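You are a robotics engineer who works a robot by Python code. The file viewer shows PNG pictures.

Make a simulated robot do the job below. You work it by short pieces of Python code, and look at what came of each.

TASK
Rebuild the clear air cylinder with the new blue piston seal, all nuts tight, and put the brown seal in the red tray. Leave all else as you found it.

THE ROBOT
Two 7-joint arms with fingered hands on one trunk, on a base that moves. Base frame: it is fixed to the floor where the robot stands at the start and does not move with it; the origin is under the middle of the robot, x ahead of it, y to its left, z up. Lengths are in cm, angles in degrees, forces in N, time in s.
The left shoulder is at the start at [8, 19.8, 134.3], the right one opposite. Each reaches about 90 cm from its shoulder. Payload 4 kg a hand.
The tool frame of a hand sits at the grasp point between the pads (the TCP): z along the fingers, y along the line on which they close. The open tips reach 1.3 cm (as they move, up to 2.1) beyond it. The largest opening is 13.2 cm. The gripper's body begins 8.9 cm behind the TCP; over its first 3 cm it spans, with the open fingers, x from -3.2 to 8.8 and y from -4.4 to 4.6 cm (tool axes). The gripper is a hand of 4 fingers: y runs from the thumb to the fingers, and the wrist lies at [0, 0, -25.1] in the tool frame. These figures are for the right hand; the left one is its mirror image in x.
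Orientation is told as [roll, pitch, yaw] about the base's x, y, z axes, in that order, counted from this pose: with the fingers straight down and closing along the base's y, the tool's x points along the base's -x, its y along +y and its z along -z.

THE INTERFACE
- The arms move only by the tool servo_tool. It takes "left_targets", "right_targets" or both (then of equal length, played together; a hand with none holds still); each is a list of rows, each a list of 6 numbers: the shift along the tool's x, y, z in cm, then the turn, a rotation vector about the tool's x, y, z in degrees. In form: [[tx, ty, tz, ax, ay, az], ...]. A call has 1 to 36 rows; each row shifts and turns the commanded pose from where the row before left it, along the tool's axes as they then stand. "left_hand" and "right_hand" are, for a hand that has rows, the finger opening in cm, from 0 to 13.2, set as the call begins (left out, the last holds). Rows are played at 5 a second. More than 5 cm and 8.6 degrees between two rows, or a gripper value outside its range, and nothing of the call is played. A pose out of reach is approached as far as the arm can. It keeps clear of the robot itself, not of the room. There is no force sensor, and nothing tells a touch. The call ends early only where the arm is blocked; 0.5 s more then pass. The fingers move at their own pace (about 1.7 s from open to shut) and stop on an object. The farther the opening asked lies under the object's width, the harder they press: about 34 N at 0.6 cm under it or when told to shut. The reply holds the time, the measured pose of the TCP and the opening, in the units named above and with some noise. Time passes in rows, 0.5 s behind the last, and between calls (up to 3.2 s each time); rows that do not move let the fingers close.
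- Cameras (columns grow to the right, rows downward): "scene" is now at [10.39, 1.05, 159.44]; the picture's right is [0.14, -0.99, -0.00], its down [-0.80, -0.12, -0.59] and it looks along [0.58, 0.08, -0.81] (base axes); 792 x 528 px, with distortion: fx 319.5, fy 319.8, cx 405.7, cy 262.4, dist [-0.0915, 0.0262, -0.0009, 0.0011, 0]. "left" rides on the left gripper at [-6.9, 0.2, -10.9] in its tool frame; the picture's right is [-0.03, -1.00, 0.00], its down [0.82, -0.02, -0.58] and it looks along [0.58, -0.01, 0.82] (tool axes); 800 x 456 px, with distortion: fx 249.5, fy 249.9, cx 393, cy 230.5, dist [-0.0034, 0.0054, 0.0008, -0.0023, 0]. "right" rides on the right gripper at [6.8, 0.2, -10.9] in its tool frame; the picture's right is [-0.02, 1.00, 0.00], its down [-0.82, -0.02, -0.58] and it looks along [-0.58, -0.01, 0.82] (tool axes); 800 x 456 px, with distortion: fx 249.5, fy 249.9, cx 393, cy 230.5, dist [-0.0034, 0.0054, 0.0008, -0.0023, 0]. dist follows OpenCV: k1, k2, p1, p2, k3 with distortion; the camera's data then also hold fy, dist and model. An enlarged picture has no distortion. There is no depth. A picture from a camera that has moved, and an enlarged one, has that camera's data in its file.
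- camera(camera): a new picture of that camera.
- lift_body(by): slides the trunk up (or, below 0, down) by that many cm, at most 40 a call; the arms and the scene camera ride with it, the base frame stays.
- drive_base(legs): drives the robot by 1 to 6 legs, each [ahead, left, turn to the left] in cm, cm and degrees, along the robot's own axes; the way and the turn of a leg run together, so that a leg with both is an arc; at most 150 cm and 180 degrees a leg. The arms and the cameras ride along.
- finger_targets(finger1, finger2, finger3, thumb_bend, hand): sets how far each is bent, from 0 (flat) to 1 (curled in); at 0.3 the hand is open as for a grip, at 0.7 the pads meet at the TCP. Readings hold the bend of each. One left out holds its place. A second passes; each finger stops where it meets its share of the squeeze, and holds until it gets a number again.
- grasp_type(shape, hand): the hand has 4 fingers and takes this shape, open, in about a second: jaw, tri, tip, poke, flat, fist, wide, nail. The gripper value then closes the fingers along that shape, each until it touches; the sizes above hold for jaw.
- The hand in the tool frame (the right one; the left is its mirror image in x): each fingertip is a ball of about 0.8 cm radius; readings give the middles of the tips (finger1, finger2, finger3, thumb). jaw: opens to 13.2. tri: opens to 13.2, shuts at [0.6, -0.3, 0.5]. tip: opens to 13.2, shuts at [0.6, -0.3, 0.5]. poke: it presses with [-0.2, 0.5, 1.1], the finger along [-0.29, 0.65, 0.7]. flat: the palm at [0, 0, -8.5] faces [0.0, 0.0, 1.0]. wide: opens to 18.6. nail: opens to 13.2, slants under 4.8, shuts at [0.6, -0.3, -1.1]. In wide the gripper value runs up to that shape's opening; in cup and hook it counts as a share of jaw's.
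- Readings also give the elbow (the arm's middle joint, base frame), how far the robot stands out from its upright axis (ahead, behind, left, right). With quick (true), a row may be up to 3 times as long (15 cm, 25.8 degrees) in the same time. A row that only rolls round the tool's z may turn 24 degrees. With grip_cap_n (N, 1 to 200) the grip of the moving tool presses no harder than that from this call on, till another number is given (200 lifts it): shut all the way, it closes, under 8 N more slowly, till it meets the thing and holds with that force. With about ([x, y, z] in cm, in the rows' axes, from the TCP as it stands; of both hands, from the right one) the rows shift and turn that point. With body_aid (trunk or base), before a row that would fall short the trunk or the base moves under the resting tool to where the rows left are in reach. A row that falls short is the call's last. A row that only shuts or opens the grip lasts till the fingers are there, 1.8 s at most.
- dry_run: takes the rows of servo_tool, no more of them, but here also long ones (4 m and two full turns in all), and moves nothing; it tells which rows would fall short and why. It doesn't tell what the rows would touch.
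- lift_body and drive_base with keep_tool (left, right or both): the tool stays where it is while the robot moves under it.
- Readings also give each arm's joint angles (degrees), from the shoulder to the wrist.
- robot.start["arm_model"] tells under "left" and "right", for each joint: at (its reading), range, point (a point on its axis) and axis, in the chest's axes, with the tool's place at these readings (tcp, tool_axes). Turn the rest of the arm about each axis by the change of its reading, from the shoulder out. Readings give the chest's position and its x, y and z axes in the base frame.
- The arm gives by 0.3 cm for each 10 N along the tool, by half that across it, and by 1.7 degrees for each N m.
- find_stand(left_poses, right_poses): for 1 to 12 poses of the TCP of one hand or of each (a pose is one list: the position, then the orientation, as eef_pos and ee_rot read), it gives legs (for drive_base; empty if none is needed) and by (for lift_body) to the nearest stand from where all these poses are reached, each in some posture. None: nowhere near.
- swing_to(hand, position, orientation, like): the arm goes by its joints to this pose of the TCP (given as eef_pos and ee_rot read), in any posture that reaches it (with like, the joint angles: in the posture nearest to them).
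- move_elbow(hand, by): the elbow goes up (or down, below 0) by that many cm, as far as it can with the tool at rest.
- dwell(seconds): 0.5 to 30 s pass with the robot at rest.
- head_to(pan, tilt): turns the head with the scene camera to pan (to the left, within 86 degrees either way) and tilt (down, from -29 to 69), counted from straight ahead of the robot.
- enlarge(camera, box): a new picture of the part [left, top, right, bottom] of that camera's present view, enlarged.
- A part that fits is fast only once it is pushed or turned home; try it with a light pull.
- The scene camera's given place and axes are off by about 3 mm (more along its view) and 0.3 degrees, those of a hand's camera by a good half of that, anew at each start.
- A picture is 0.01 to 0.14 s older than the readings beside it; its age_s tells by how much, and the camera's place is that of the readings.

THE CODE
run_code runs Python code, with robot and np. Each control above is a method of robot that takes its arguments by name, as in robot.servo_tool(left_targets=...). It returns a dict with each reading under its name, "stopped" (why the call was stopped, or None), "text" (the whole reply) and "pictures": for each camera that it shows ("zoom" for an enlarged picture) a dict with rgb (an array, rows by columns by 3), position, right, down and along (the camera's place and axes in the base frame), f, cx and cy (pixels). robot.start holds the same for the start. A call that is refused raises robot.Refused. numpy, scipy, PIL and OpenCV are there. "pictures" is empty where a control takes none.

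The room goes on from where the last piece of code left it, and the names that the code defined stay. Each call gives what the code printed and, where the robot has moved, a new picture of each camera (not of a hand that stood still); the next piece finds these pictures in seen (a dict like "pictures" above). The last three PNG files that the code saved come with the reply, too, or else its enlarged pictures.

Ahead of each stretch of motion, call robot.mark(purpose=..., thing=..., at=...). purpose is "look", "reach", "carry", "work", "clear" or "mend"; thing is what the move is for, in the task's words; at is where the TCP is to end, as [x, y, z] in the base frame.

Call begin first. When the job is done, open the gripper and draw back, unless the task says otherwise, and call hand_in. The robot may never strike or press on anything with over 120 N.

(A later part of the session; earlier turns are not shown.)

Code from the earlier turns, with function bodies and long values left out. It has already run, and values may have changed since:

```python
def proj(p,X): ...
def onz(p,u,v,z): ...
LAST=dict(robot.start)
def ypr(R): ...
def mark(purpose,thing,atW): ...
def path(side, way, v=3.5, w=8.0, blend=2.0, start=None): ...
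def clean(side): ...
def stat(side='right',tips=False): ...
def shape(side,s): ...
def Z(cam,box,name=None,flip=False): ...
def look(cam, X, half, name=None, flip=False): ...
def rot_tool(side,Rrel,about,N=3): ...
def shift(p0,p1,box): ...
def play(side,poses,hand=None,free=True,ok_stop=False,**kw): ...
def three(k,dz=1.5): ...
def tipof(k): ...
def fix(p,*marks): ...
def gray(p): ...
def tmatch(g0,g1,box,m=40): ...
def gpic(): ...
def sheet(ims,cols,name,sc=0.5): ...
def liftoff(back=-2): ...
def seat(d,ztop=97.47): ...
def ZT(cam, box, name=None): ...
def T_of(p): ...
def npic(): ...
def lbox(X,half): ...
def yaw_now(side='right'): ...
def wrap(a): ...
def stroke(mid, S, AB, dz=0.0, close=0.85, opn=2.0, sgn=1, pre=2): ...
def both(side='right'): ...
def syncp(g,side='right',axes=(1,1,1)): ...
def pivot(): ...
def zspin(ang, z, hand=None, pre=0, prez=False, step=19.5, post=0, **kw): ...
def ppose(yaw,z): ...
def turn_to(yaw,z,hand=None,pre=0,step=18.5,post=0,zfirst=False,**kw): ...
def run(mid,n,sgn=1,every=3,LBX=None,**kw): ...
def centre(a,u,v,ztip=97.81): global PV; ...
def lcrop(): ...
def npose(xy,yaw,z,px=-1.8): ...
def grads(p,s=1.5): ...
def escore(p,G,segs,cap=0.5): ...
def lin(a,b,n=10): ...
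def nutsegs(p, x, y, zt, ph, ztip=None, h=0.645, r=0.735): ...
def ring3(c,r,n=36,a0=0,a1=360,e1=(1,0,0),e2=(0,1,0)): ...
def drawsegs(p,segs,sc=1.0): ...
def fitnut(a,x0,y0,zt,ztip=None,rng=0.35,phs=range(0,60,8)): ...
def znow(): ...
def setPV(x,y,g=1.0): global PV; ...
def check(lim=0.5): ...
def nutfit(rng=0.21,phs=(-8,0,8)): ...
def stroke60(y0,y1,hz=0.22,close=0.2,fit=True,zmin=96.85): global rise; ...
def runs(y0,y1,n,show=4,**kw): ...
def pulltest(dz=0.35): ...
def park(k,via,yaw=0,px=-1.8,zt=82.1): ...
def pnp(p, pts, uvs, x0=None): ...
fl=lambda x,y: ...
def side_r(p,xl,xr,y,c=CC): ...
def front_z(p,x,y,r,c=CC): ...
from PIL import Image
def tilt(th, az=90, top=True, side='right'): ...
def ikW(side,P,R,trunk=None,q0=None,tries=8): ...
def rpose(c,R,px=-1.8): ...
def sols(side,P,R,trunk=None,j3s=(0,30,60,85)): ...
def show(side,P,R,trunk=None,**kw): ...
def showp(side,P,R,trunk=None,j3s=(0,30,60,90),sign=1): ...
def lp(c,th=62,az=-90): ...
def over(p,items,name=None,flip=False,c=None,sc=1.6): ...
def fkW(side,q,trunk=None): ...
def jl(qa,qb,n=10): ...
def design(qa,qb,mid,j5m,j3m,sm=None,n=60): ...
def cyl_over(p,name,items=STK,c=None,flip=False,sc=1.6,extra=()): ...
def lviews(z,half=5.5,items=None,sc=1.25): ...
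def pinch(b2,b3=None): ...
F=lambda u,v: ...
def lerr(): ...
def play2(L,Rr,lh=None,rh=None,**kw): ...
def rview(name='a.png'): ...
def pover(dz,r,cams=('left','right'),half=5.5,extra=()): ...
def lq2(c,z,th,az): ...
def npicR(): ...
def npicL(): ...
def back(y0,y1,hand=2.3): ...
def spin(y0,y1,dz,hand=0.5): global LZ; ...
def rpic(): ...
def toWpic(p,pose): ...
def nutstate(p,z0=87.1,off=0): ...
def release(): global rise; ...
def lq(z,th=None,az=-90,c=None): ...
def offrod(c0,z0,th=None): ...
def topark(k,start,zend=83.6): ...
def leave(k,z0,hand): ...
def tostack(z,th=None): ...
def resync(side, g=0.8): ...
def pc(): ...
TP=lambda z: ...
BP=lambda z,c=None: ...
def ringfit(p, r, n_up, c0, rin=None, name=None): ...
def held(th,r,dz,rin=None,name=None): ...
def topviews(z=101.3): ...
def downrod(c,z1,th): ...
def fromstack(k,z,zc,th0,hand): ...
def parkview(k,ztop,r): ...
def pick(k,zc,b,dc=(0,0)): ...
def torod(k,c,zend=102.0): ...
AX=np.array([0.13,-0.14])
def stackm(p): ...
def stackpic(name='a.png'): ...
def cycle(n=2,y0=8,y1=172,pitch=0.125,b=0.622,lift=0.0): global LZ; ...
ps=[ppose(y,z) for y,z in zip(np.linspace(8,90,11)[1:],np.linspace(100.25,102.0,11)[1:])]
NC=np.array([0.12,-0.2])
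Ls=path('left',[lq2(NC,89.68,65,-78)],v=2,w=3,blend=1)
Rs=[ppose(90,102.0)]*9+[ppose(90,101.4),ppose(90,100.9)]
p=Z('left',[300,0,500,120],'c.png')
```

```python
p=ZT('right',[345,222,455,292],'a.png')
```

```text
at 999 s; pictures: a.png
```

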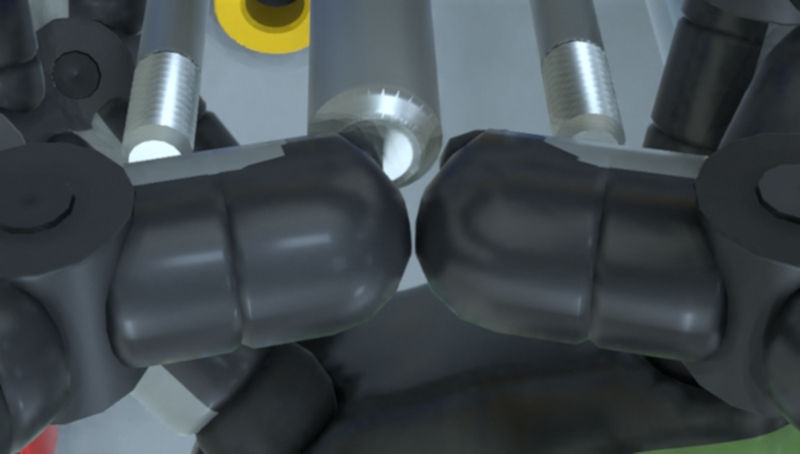

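```python
PV=np.array([0.36,-0.09])
play('right',[ppose(90,100.85),ppose(90,100.7)],free=False);stat('right',True)
p=ZT('right',[345,222,455,292],'a.png')
```

```text
right t 999.6 pos [  0.35  -1.9  100.67] rpy [ 0.37 -0.02 89.78] err [-0.01 -0.01 -0.03] [ 0.02  0.37 -0.22] open 0.0 j [-34.  -3.  68.  43. 126. 140. -19.] trunk 140.08 stop None
  tips [[1.78, 0.39, -1.22], [-1.83, 0.55, -1.08], [-1.8, -0.39, -1.08], [1.81, -0.4, -1.16]] [0.77, 0.76, 0.77, 0.87]
at 1000 s; pictures: scene, right, a.png
```

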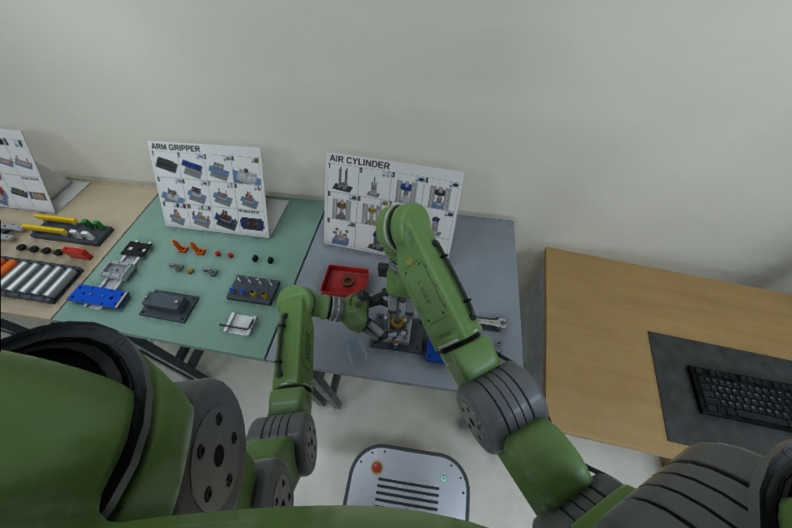

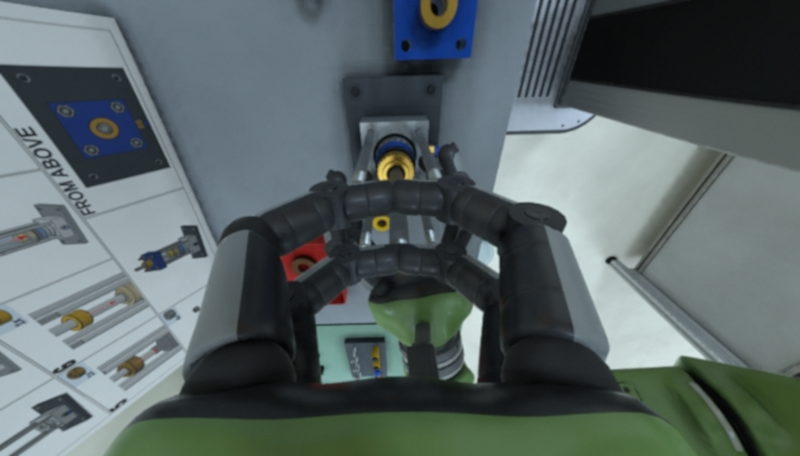

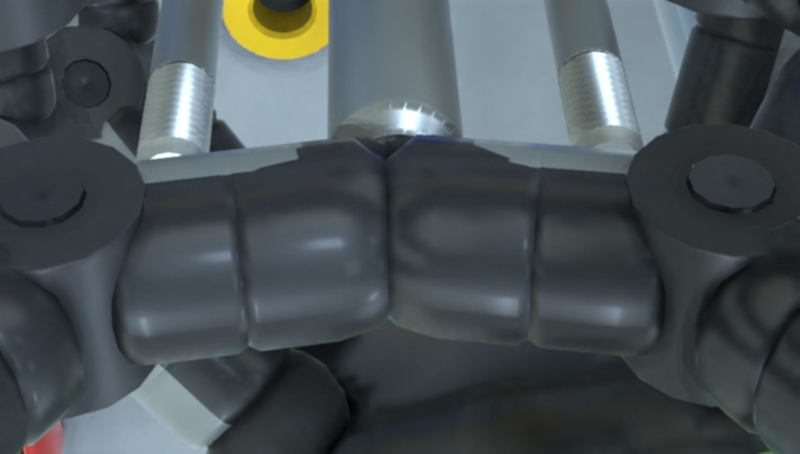

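```python
PV=np.array([0.32,-0.09])
mark('work','brass piston nut',lq2(NC,89.68,65,-102)[0])
play('right',[ppose(90,z) for z in (100.4,100.0,99.6,99.2)],free=False);stat('right')
def npR(): return Z('right',[362,130,432,174])
pinch(0.645)
ims=[npR()];iml=[npicL()]
for az in(-84,-90,-96,-102):
    play('left',[lq2(NC,89.68,65,az)],free=False);ims.append(npR());iml.append(npicL())
    P,R=clean('left');print(az,ypr(R),lerr(),LAST['left_fingertips'][1:3])
sheet([p['rgb'] for p in ims],2,'a.png',0.9);sheet([p['rgb'] for p in iml],2,'b.png',0.8)
```

```text
right t 1000.8 pos [  0.48  -1.78 100.34] rpy [-0.18 -1.21 89.76] err [0.16 0.11 1.14] [ 1.21 -0.18 -0.24] open 0.0 j [-34.  -3.  66.  45. 128. 138. -18.] trunk 140.06 stop None
tips [[1.81, 2.21, 0.67], [1.79, -2.23, 0.63]] [0.48, 0.61, 0.61, 0.48] 7.35 None
-84 [  0.32 -65.17 -84.35] [-0.06 -0.09  0.14] [[1.8, 2.09, 0.61], [1.8, -2.1, 0.64]]
-90 [  0.66 -65.3  -90.52] [-0.05 -0.07  0.07] [[1.8, 2.09, 0.61], [1.8, -2.1, 0.64]]
-96 [  0.77 -65.01 -96.8 ] [-0.06 -0.04  0.04] [[1.8, 2.09, 0.61], [1.83, -2.27, 0.57]]
-102 [   0.75  -65.36 -102.55] [-0.1  -0.14  0.1 ] [[1.8, 2.09, 0.61], [1.83, -2.27, 0.57]]
at 1005 s; pictures: scene, left, a.png, b.png
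```

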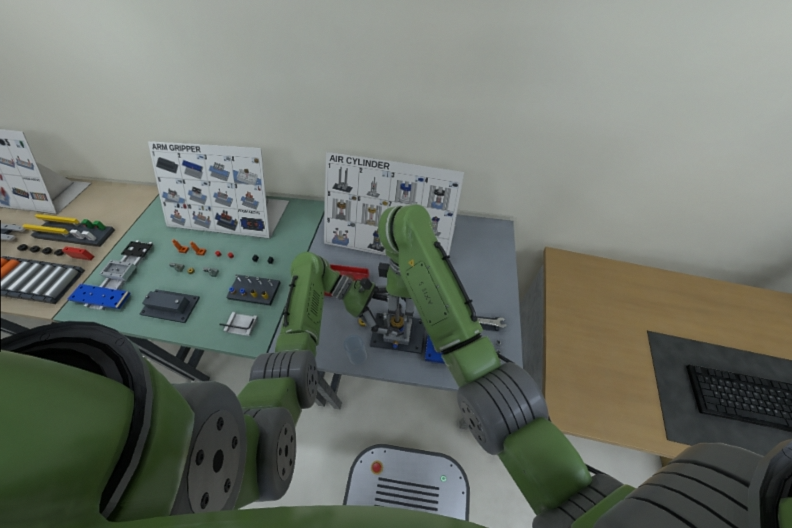

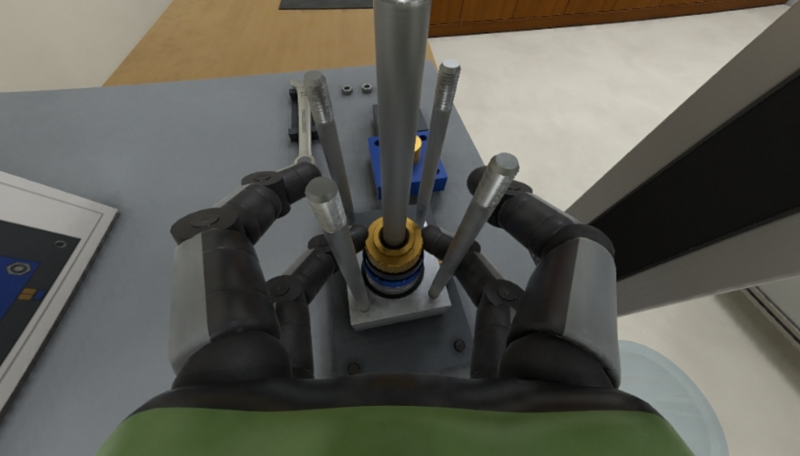

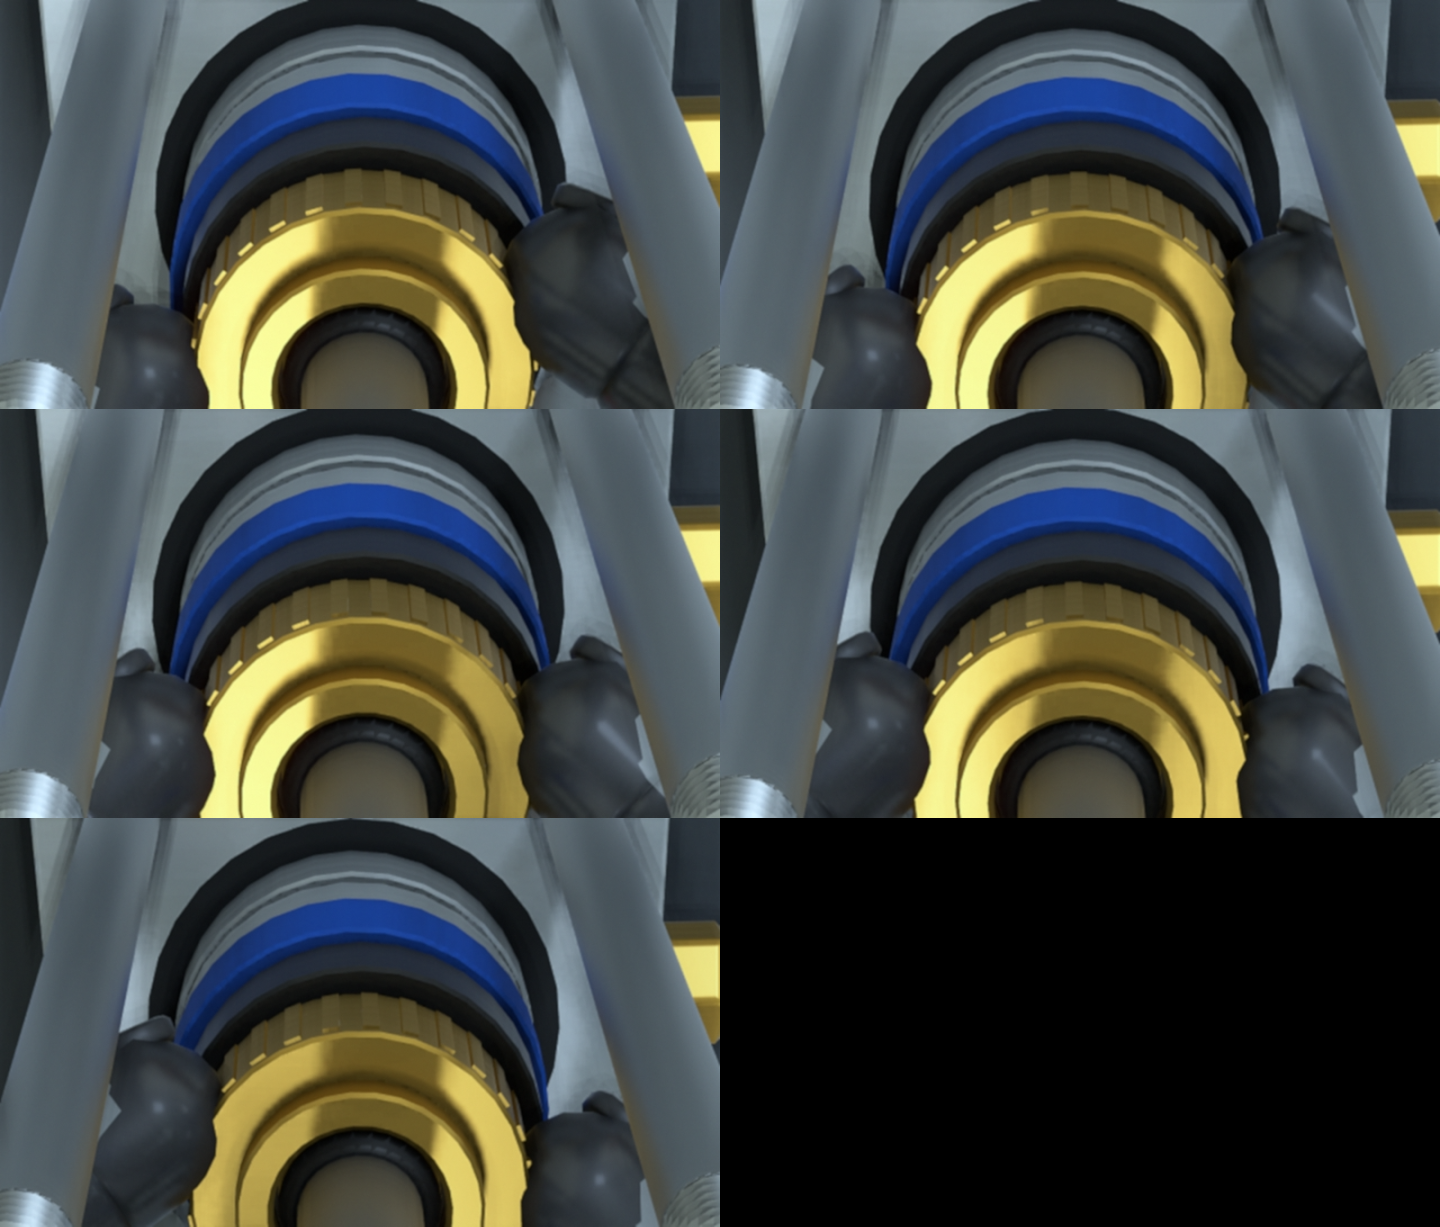

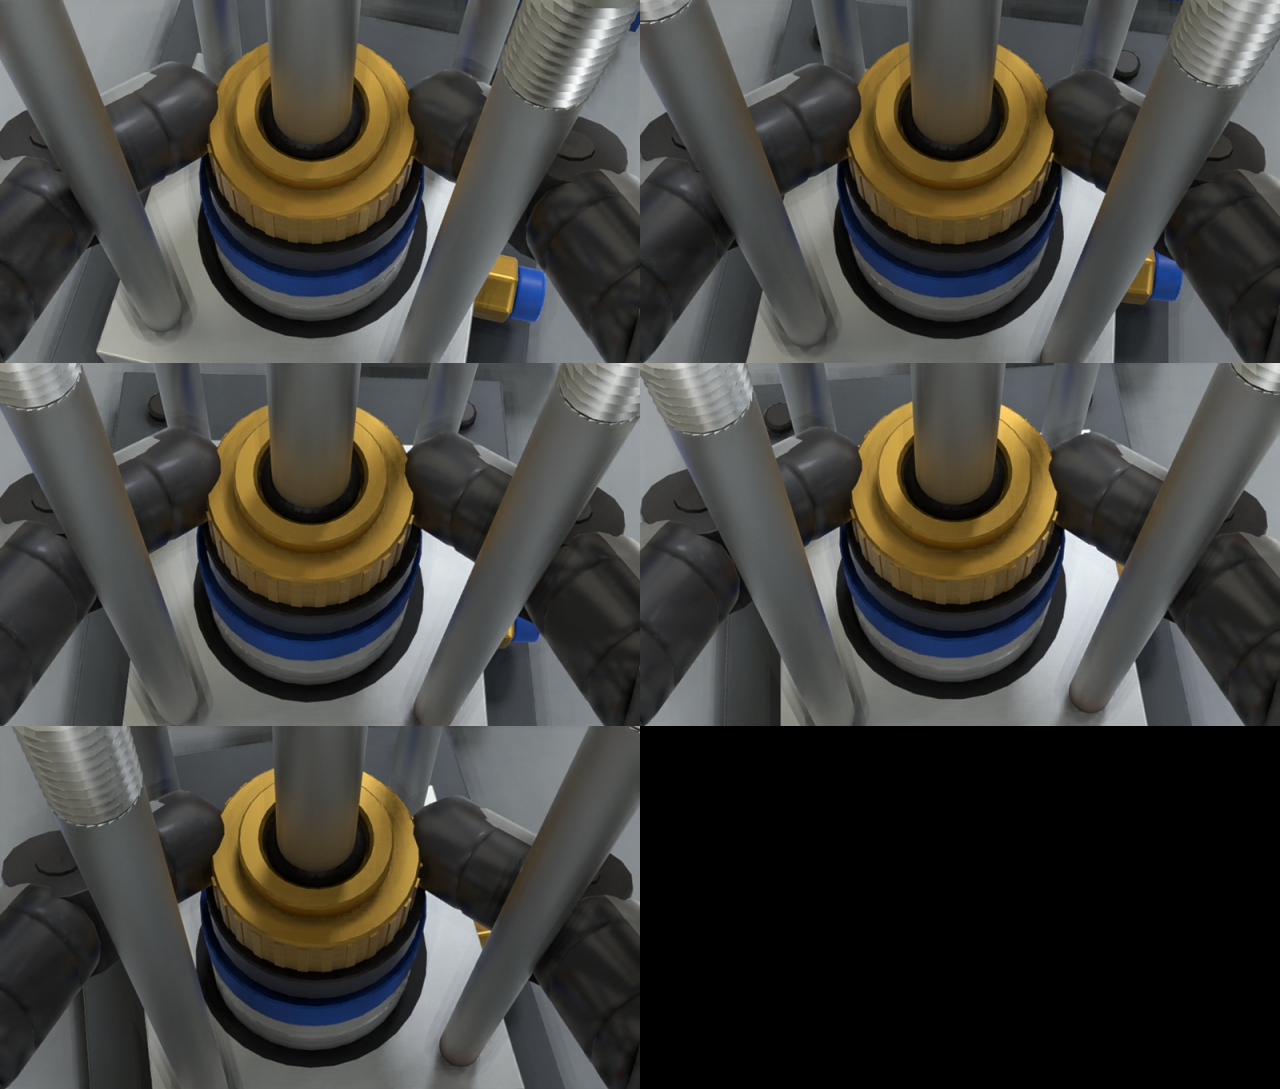

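```python
from scipy.ndimage import map_coordinates, gaussian_filter
def unwrap(p,c,r,zs,angs):
    A,Zz=np.meshgrid(np.radians(angs),zs);X=np.stack([c[0]+r*np.cos(A),c[1]+r*np.sin(A),Zz],-1).reshape(-1,3);uv=proj(p,X)
    return np.stack([map_coordinates(p['rgb'][...,k].astype(float),[uv[:,1],uv[:,0]],order=1).reshape(A.shape) for k in range(3)],-1)
def bluefit(p):
    # centre from the outer edge of the blue seal
    im=p['rgb'].astype(float);b=gaussian_filter(im[...,2]-im[...,0],1);pts=[]
    for u in range(250,560,6):
        col=b[:,u];v=np.argmax(col>0.6*col.max());lo=col[max(v-8,0)];hi=col[v+6];m=(lo+hi)/2;w=v-8+np.argmax(col[v-8:v+7]>m);vv=w-1+(m-col[w-1])/(col[w]-col[w-1]);pts.append(onz(p,u,vv,87.1)[:2])
    pts=np.array(pts)
    from scipy.optimize import least_squares
    s=least_squares(lambda c:np.linalg.norm(pts-c,axis=1)-1.97,[0,-0.2]);return s.x
angs=np.arange(-150,-30,0.1)
rows=[]
for p in ims:
    c=bluefit(p);print(c)
    U=unwrap(p,c,1.85,np.arange(86.0,90.6,0.02),angs);rows.append(np.clip(U*1.3,0,255).astype(np.uint8))
Image.fromarray(np.vstack(rows)).save('a.png')
```

```text
[ 0.18 -0.17]
[ 0.15 -0.15]
[ 0.14 -0.14]
[ 0.15 -0.15]
[ 0.13 -0.15]
at 1005 s; pictures: a.png
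```

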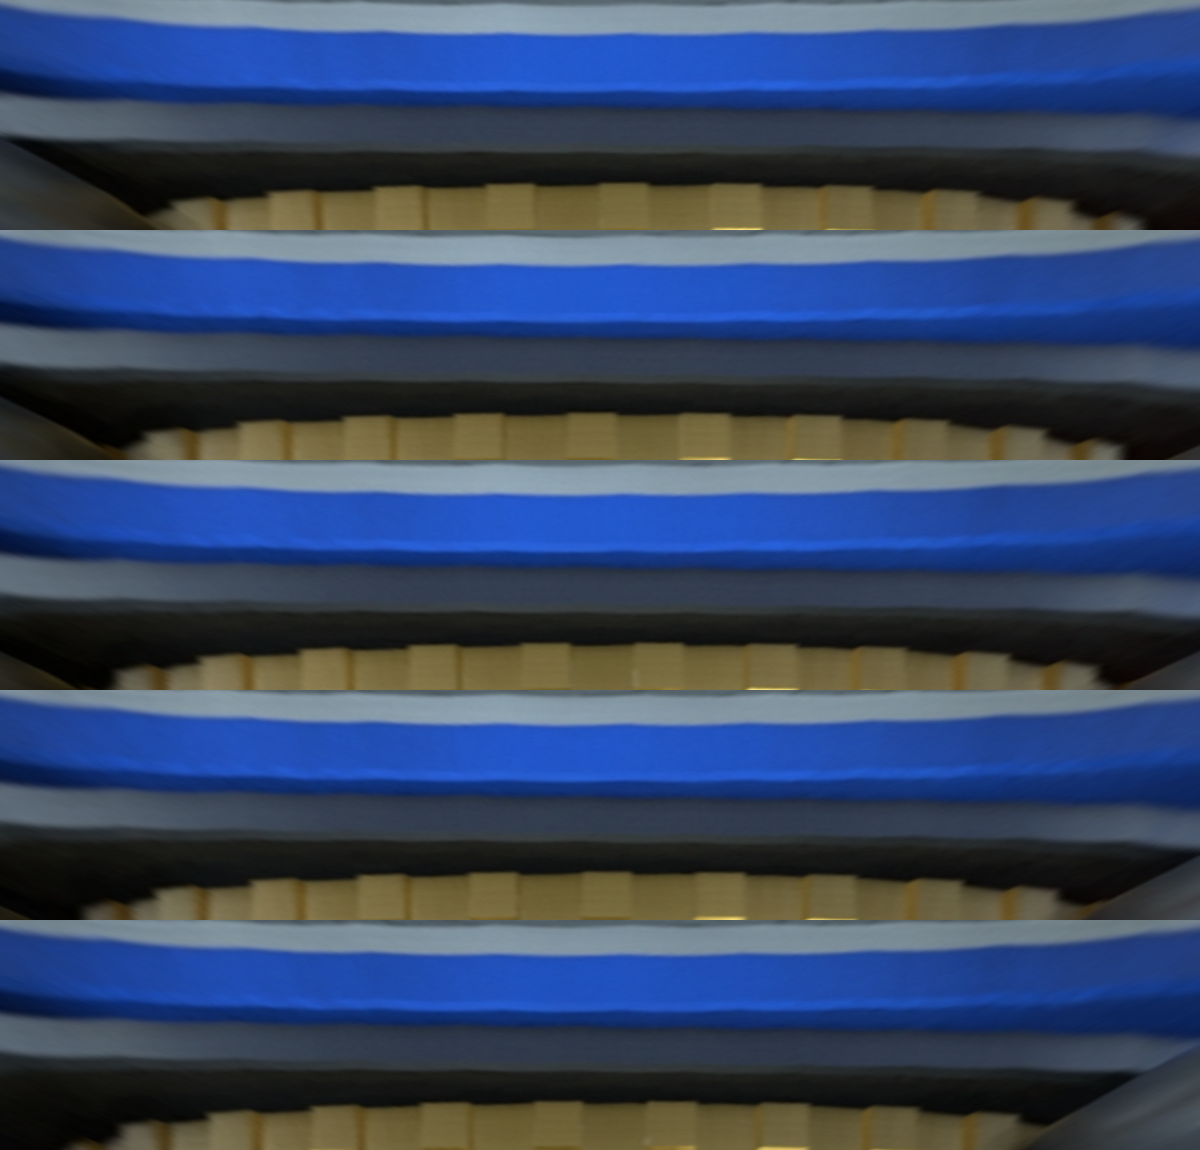

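```python
def edgeprof(U,zs,z0,z1,ch,sign):
    g=sign*np.gradient(gaussian_filter(ch,(2,4)),axis=0);m=(zs>=z0)&(zs<=z1);gg=np.clip(g[m],0,None)**3
    return (gg*zs[m][:,None]).sum(0)/gg.sum(0)
def phase(y,a,N):
    A=np.stack([((a+90)/30)**k for k in range(5)]+[np.cos(np.radians(N*a)),np.sin(np.radians(N*a))],1);s=np.linalg.lstsq(A,y,rcond=None)[0]
    return round(float(np.degrees(np.arctan2(s[-1],s[-2]))/N),2),round(float(np.hypot(s[-1],s[-2])),4)
rows=[]
angs=np.arange(-130,-50,0.1);zs=np.arange(84.0,87.5,0.01)
for p in ims:
    c=bluefit(p);U=unwrap(p,c,1.85,zs,angs);rows.append(np.clip((U[:,:,:]-40)*2,0,255).astype(np.uint8)[::2])
Image.fromarray(np.vstack(rows)).resize((1200,1200)).save('a.png')
```

```text
at 1005 s; pictures: a.png
```

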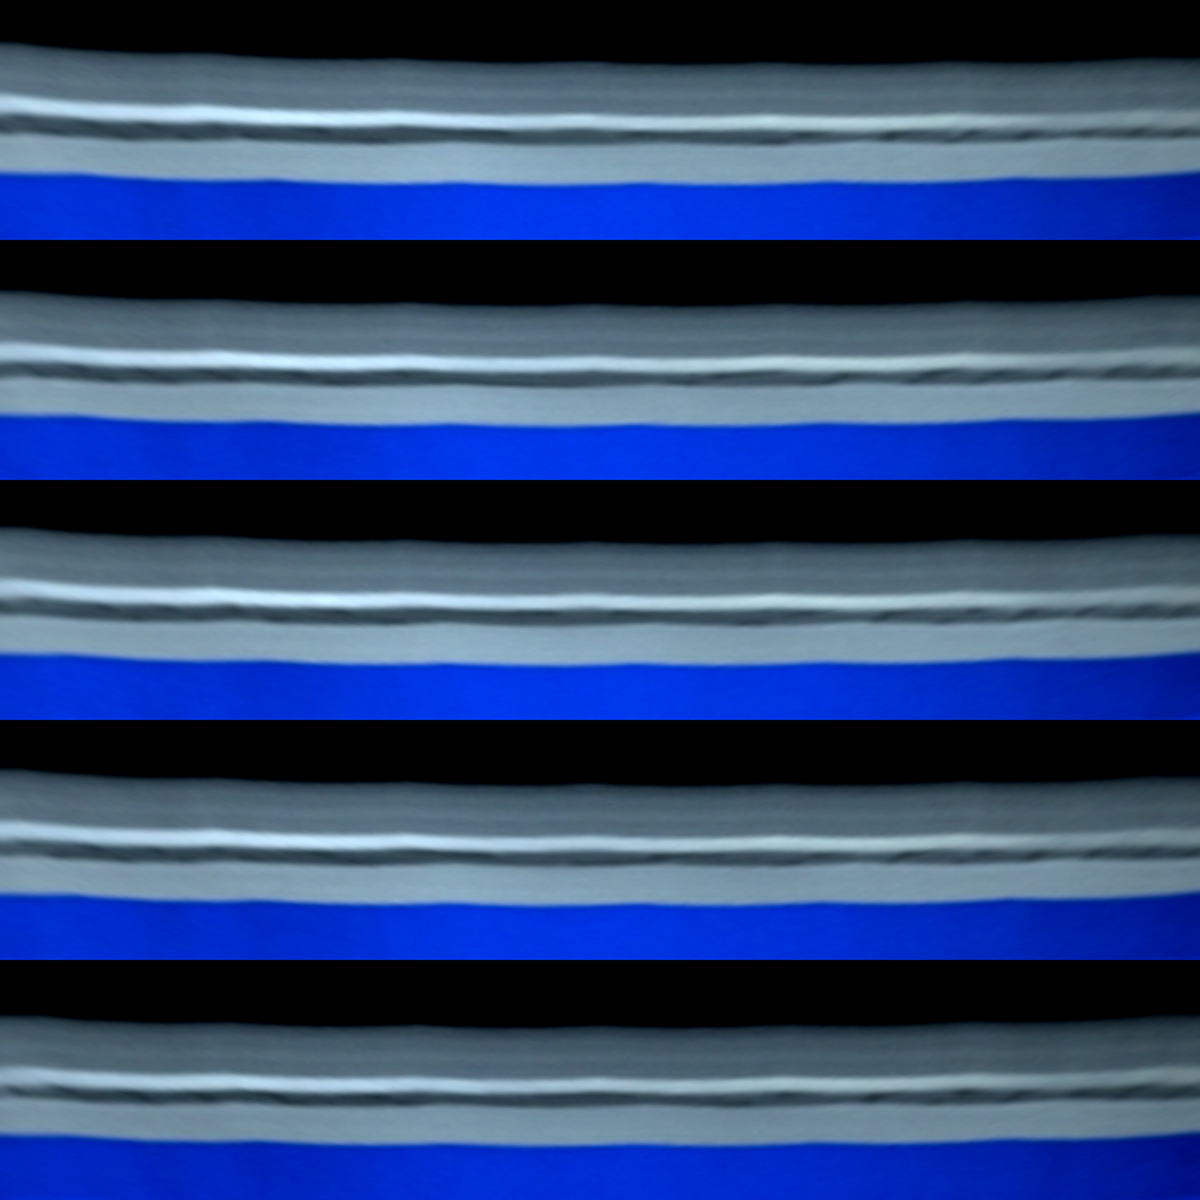

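```python
def phases(p):
    c=bluefit(p);a=np.arange(-118,-62,0.1);zs=np.arange(84.0,87.5,0.01);U=unwrap(p,c,1.85,zs,a)
    bl=edgeprof(U,zs,86.2,87.1,U[...,2]-U[...,0],1);zb=np.median(bl)
    fl=edgeprof(U,zs,zb-0.78,zb-0.4,U[...,1],1)
    U2=unwrap(p,c,1.68,np.arange(89.25,89.75,0.02),a);y=U2[...,0].mean(0)
    return phase(y,a,24),phase(bl,a,28),phase(-fl,a,28)
for p in ims: print(phases(p))
def bstroke(b=0.645,azs=(-86,-94,-102)):
    pinch(0.575);resync('left',0.5)
    play('left',[lq2(NC,89.66,65,az) for az in(-94,-86,-78)],free=False)
    pinch(b);I=[npR()]
    for az in azs:
        play('left',[lq2(NC,89.66,65,az)],free=False);I.append(npR())
    for p in I: print(phases(p))
    P,R=clean('left');print(ypr(R),lerr(),LAST['left_fingertips'][1:3]);return I
ims2=bstroke()
sheet([p['rgb'] for p in ims2],2,'a.png',0.9)
```

```text
((3.06, 2.377), (-3.35, 0.0131), (3.79, 0.0163))
((-1.79, 3.1185), (-3.67, 0.0132), (3.51, 0.0157))
((-7.15, 2.4964), (-3.79, 0.0123), (3.17, 0.0167))
((0.51, 2.982), (-3.88, 0.0133), (3.6, 0.0161))
((-6.5, 2.23), (-4.0, 0.0128), (2.97, 0.016))
tips [[1.77, 3.02, 0.52], [1.83, -2.96, 0.52]] [0.48, 0.57, 0.57, 0.48] 7.35 None
tips [[1.7, 2.16, 0.63], [1.85, -2.12, 0.65]] [0.48, 0.62, 0.61, 0.48] 7.37 None
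((-5.77, 2.7146), (-3.74, 0.0128), (3.25, 0.0142))
((1.96, 2.6643), (-4.2, 0.0143), (2.73, 0.0134))
((-7.1, 1.9281), (-4.46, 0.0131), (2.6, 0.0148))
((-2.86, 2.7606), (-5.02, 0.0132), (2.19, 0.0147))
[   0.33  -64.92 -102.05] [ 0.02 -0.04  0.02] [[1.7, 2.16, 0.63], [1.79, -2.21, 0.7]]
at 1010 s; pictures: scene, a.png
```

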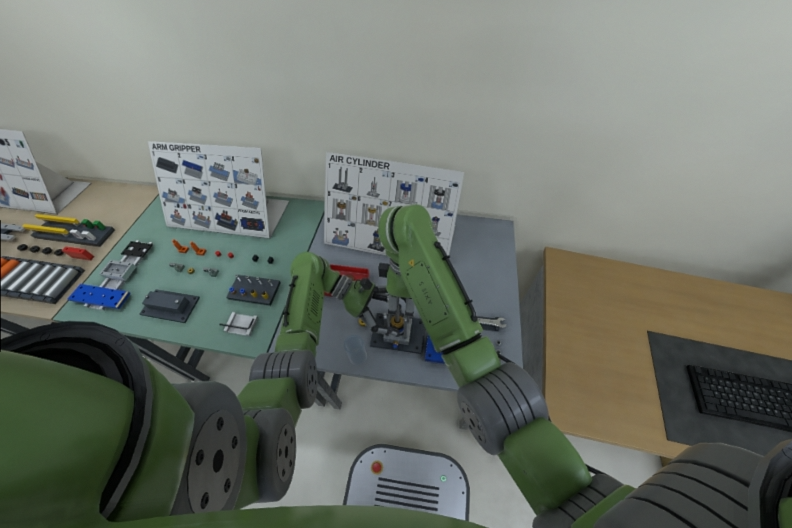

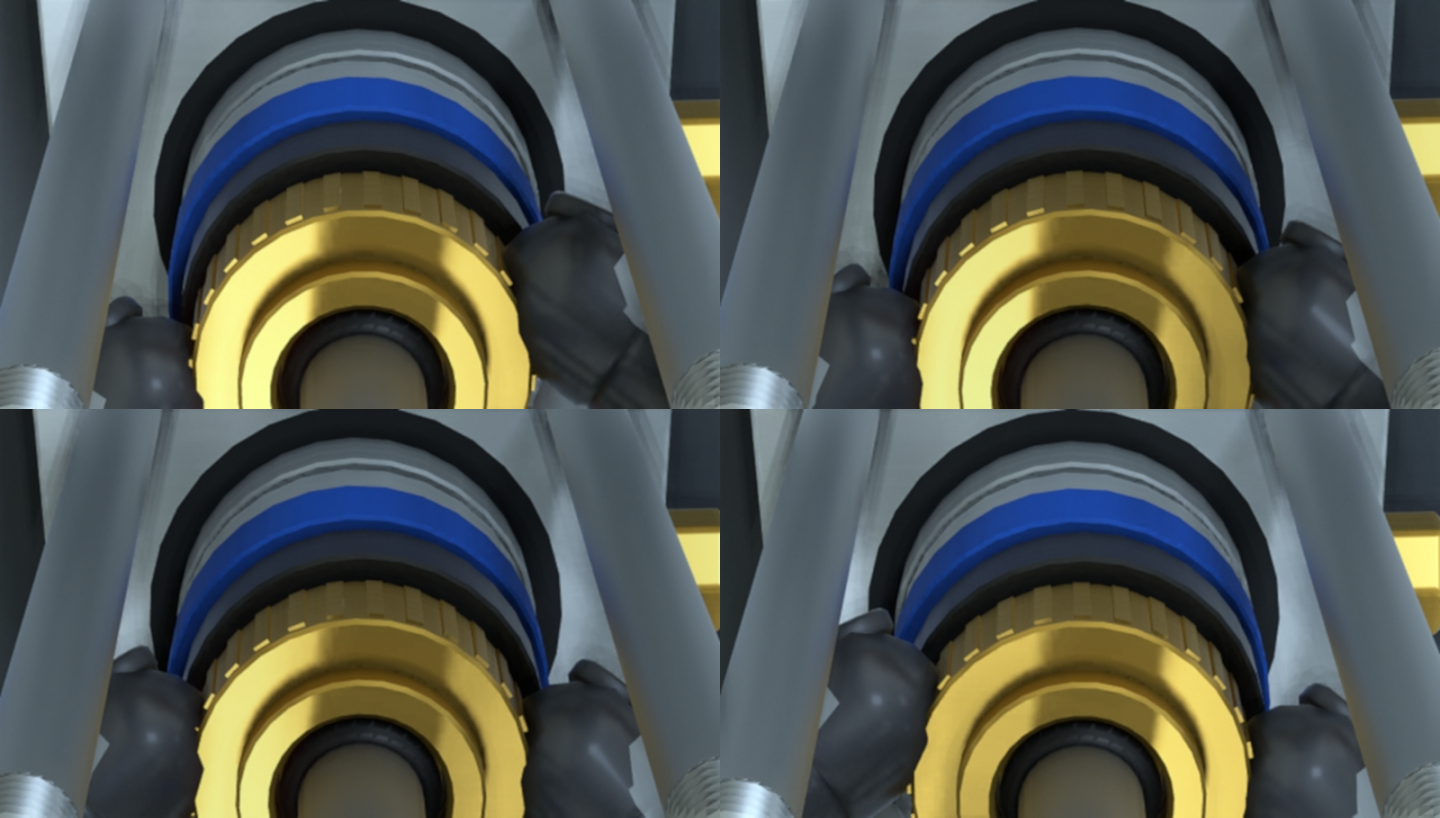

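```python
ims3=bstroke()
sheet([p['rgb'] for p in ims3],2,'a.png',0.9)
```

```text
tips [[1.85, 2.97, 0.51], [1.78, -3.09, 0.56]] [0.48, 0.57, 0.56, 0.48] 7.37 None
tips [[1.77, 2.22, 0.74], [1.9, -2.12, 0.59]] [0.48, 0.6, 0.62, 0.48] 7.37 None
((-1.81, 3.0979), (-4.66, 0.0135), (2.53, 0.0144))
((5.23, 2.3386), (-4.76, 0.0137), (2.44, 0.0142))
((-5.44, 2.9554), (-4.94, 0.014), (1.9, 0.0149))
((3.97, 1.8415), (-5.17, 0.0133), (1.91, 0.0145))
[  -1.13  -65.3  -100.77] [-0.11 -0.07 -0.05] [[1.78, 2.21, 0.75], [1.83, -2.21, 0.61]]
at 1015 s; pictures: scene, a.png
```

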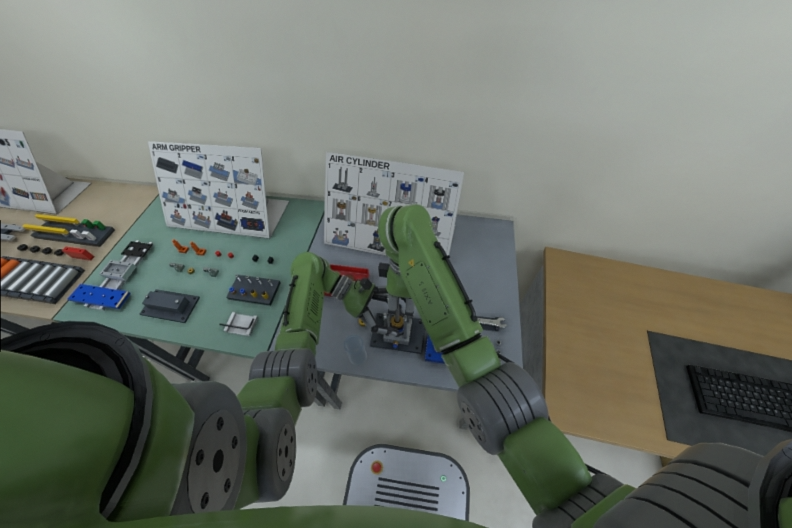

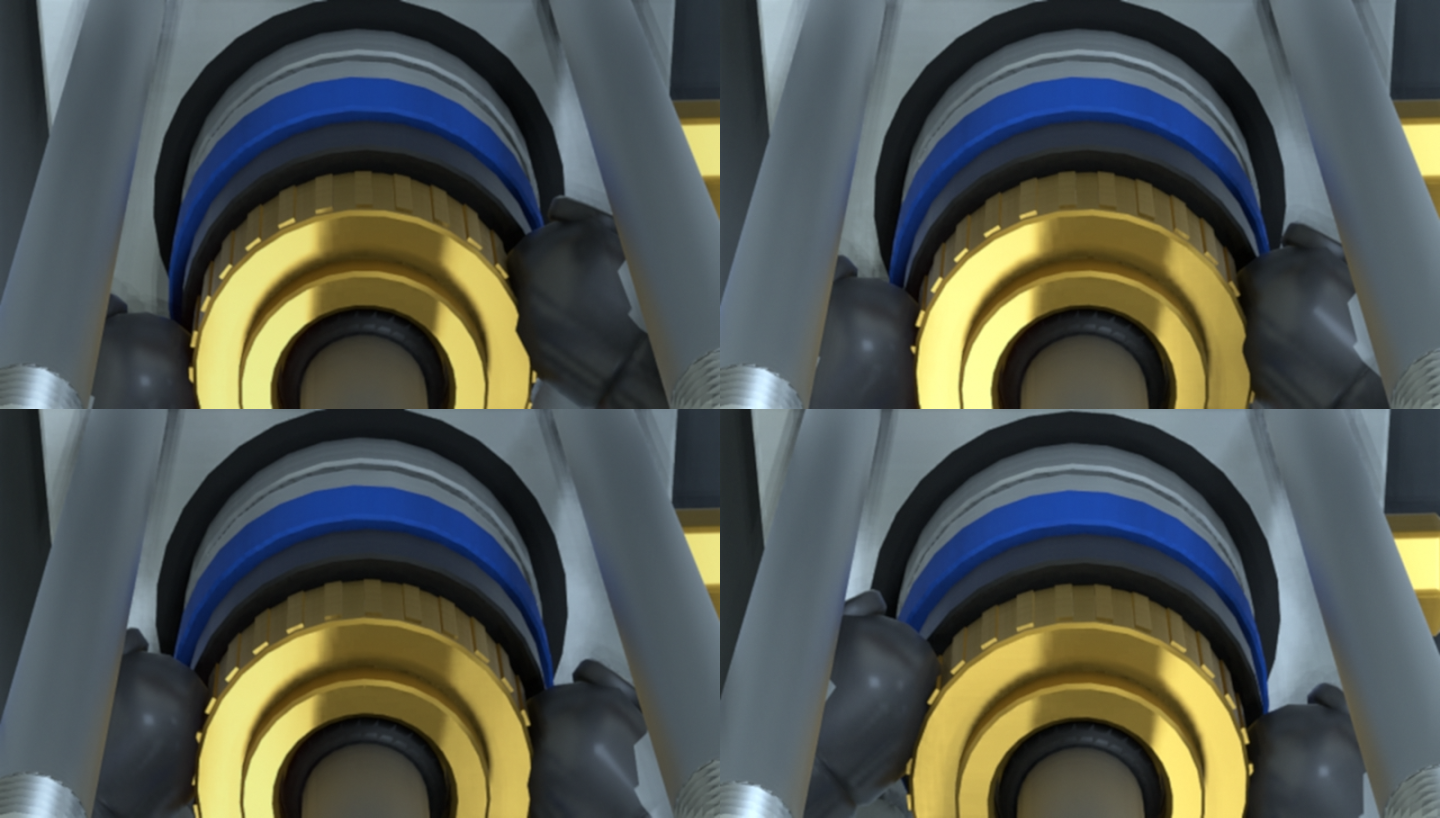

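```python
def bprog(I):
    ph=np.array([[x[0] for x in phases(p)] for p in I]);d=np.diff(ph,axis=0)
    dn=(d[:,0]-2.5)%15-12.5;df=(d[:,2]-2.5)%12.857-10.357;ds=(d[:,1]-2.5)%12.857-10.357
    return dn.round(1),ds.round(1),df.round(1)
import io,contextlib
for i in range(4):
    with contextlib.redirect_stdout(io.StringIO()): I=bstroke()
    dn,ds,df=bprog(I);print(i,'nut',dn,'seal',ds,'flange',df,ypr(clean('left')[1]),lerr(),LAST['left_fingertips'][1:3])
    if dn.sum()-df.sum()>-16: break
sheet([p['rgb'] for p in I],2,'a.png',0.9);p=stackpic('b.png');stat('right')
```

```text
0 nut [ -4.6  -8.3 -10.7] seal [-0.6 -0.6 -0.6] flange [-0.3 -0.5 -0.5] [   0.48  -65.06 -102.27] [-0.1  -0.11 -0.08] [[1.8, 2.16, 0.58], [1.74, -2.23, 0.6]]
1 nut [-8.2 -9.6 -9.8] seal [-0.2 -0.  -0.5] flange [-0.2  0.1 -0.3] [  -0.64  -64.99 -101.02] [-0.12 -0.02 -0.07] [[1.83, 2.35, 0.6], [1.81, -2.0, 0.67]]
2 nut [-10.4 -10.1  -1.7] seal [-0.3 -0.3 -0.4] flange [-0.2 -0.2  0.1] [   0.01  -64.93 -101.38] [-0.18 -0.16 -0.12] [[1.79, 2.15, 0.71], [1.77, -1.96, 0.62]]
3 nut [-1.  -3.5 -4.9] seal [-0.3 -1.2 -0.4] flange [-0.  -0.9  0.3] [   0.74  -64.86 -102.32] [-0.08 -0.22 -0.05] [[1.8, 1.89, 0.72], [1.8, -2.24, 0.69]]
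right t 1036.6 pos [  0.48  -1.78 100.34] rpy [-0.18 -1.21 89.76] err [0.16 0.11 1.14] [ 1.21 -0.18 -0.24] open 0.0 j [-34.  -3.  67.  44. 128. 138. -18.] trunk 139.7 stop None
at 1037 s; pictures: scene, a.png, b.png
```

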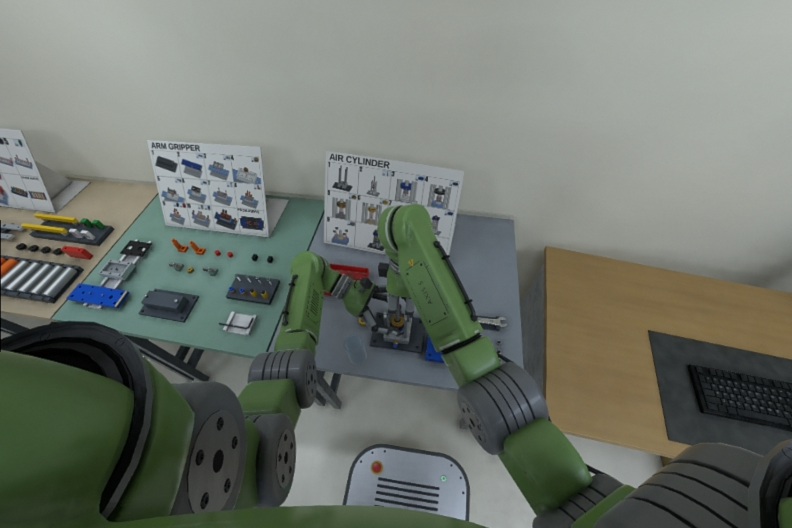

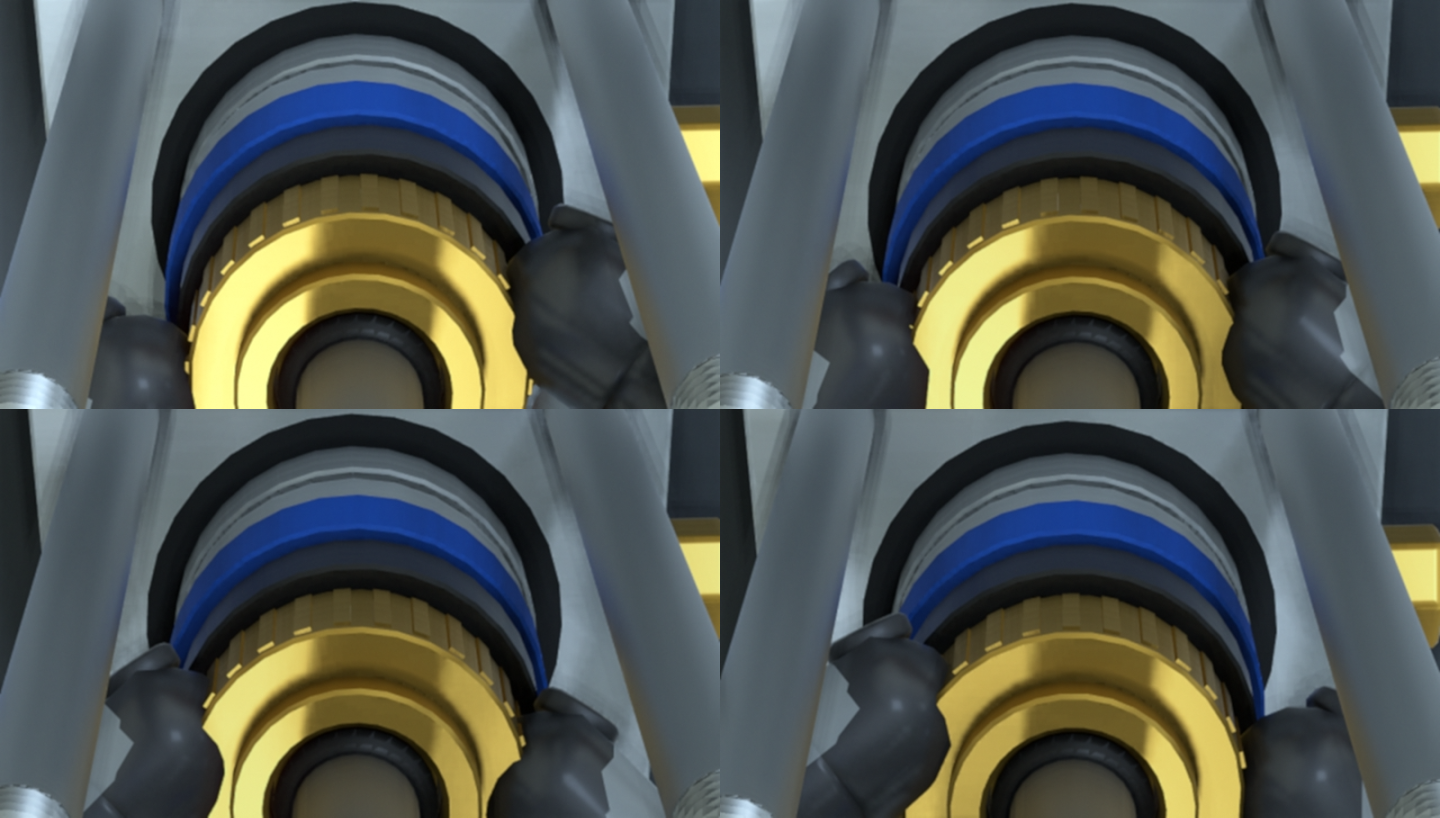

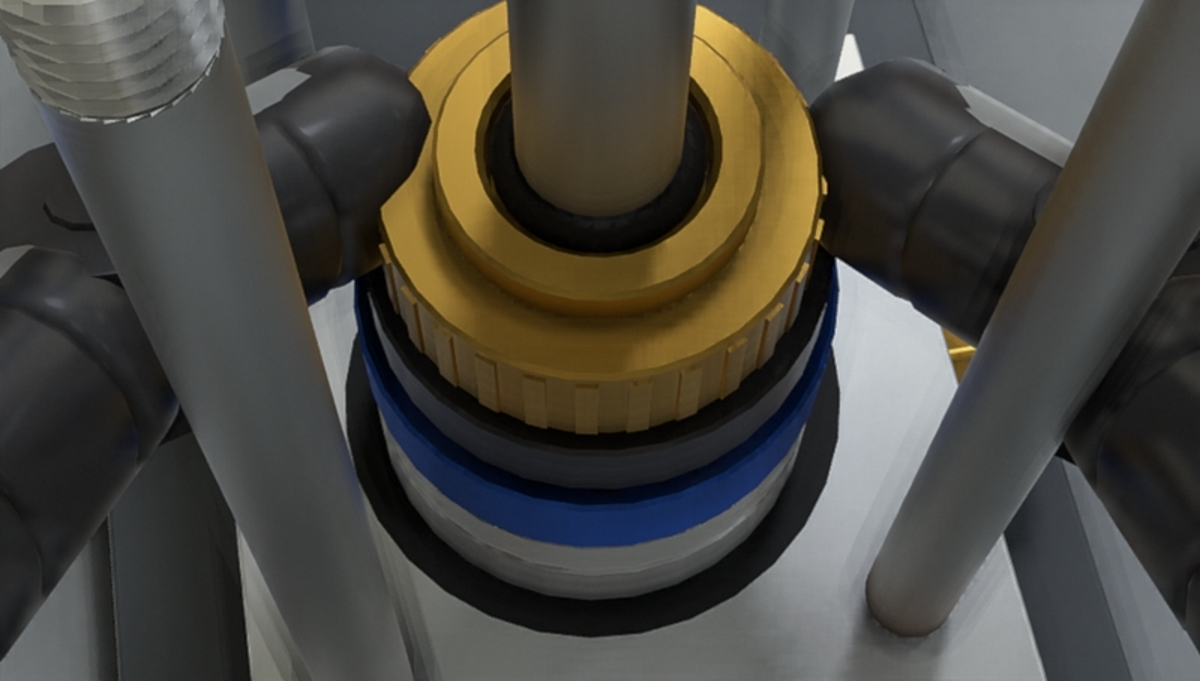

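```python
with contextlib.redirect_stdout(io.StringIO()): I=bstroke(0.67)
dn,ds,df=bprog(I);print('nut',dn,'seal',ds,'flange',df,ypr(clean('left')[1]),lerr(),LAST['left_fingertips'][1:3],LAST['left_bend'])
for p in I: print(phases(p))
sheet([p['rgb'] for p in I],2,'a.png',0.9);p=stackpic('b.png');stat('right')
```

```text
nut [-0.7  1.  -9.2] seal [-0.6 -0.7 -4. ] flange [-0.1  0.1 -3.9] [   0.12  -64.88 -101.74] [-0.15 -0.04  0.23] [[1.77, 2.12, 1.08], [1.81, -2.31, 1.01]] [0.48, 0.6, 0.6, 0.48]
((0.2, 3.0208), (3.82, 0.0132), (-0.81, 0.0157))
((-0.45, 3.2314), (3.27, 0.0134), (-0.87, 0.015))
((0.58, 2.9194), (2.54, 0.0131), (-0.78, 0.0156))
((6.38, 1.4809), (-1.46, 0.0126), (-4.67, 0.0321))
right t 1042.2 pos [  0.48  -1.78 100.34] rpy [-0.18 -1.21 89.76] err [0.16 0.11 1.14] [ 1.21 -0.18 -0.24] open 0.07 j [-34.  -3.  67.  44. 128. 138. -18.] trunk 139.66 stop None
at 1042 s; pictures: scene, a.png, b.png
```

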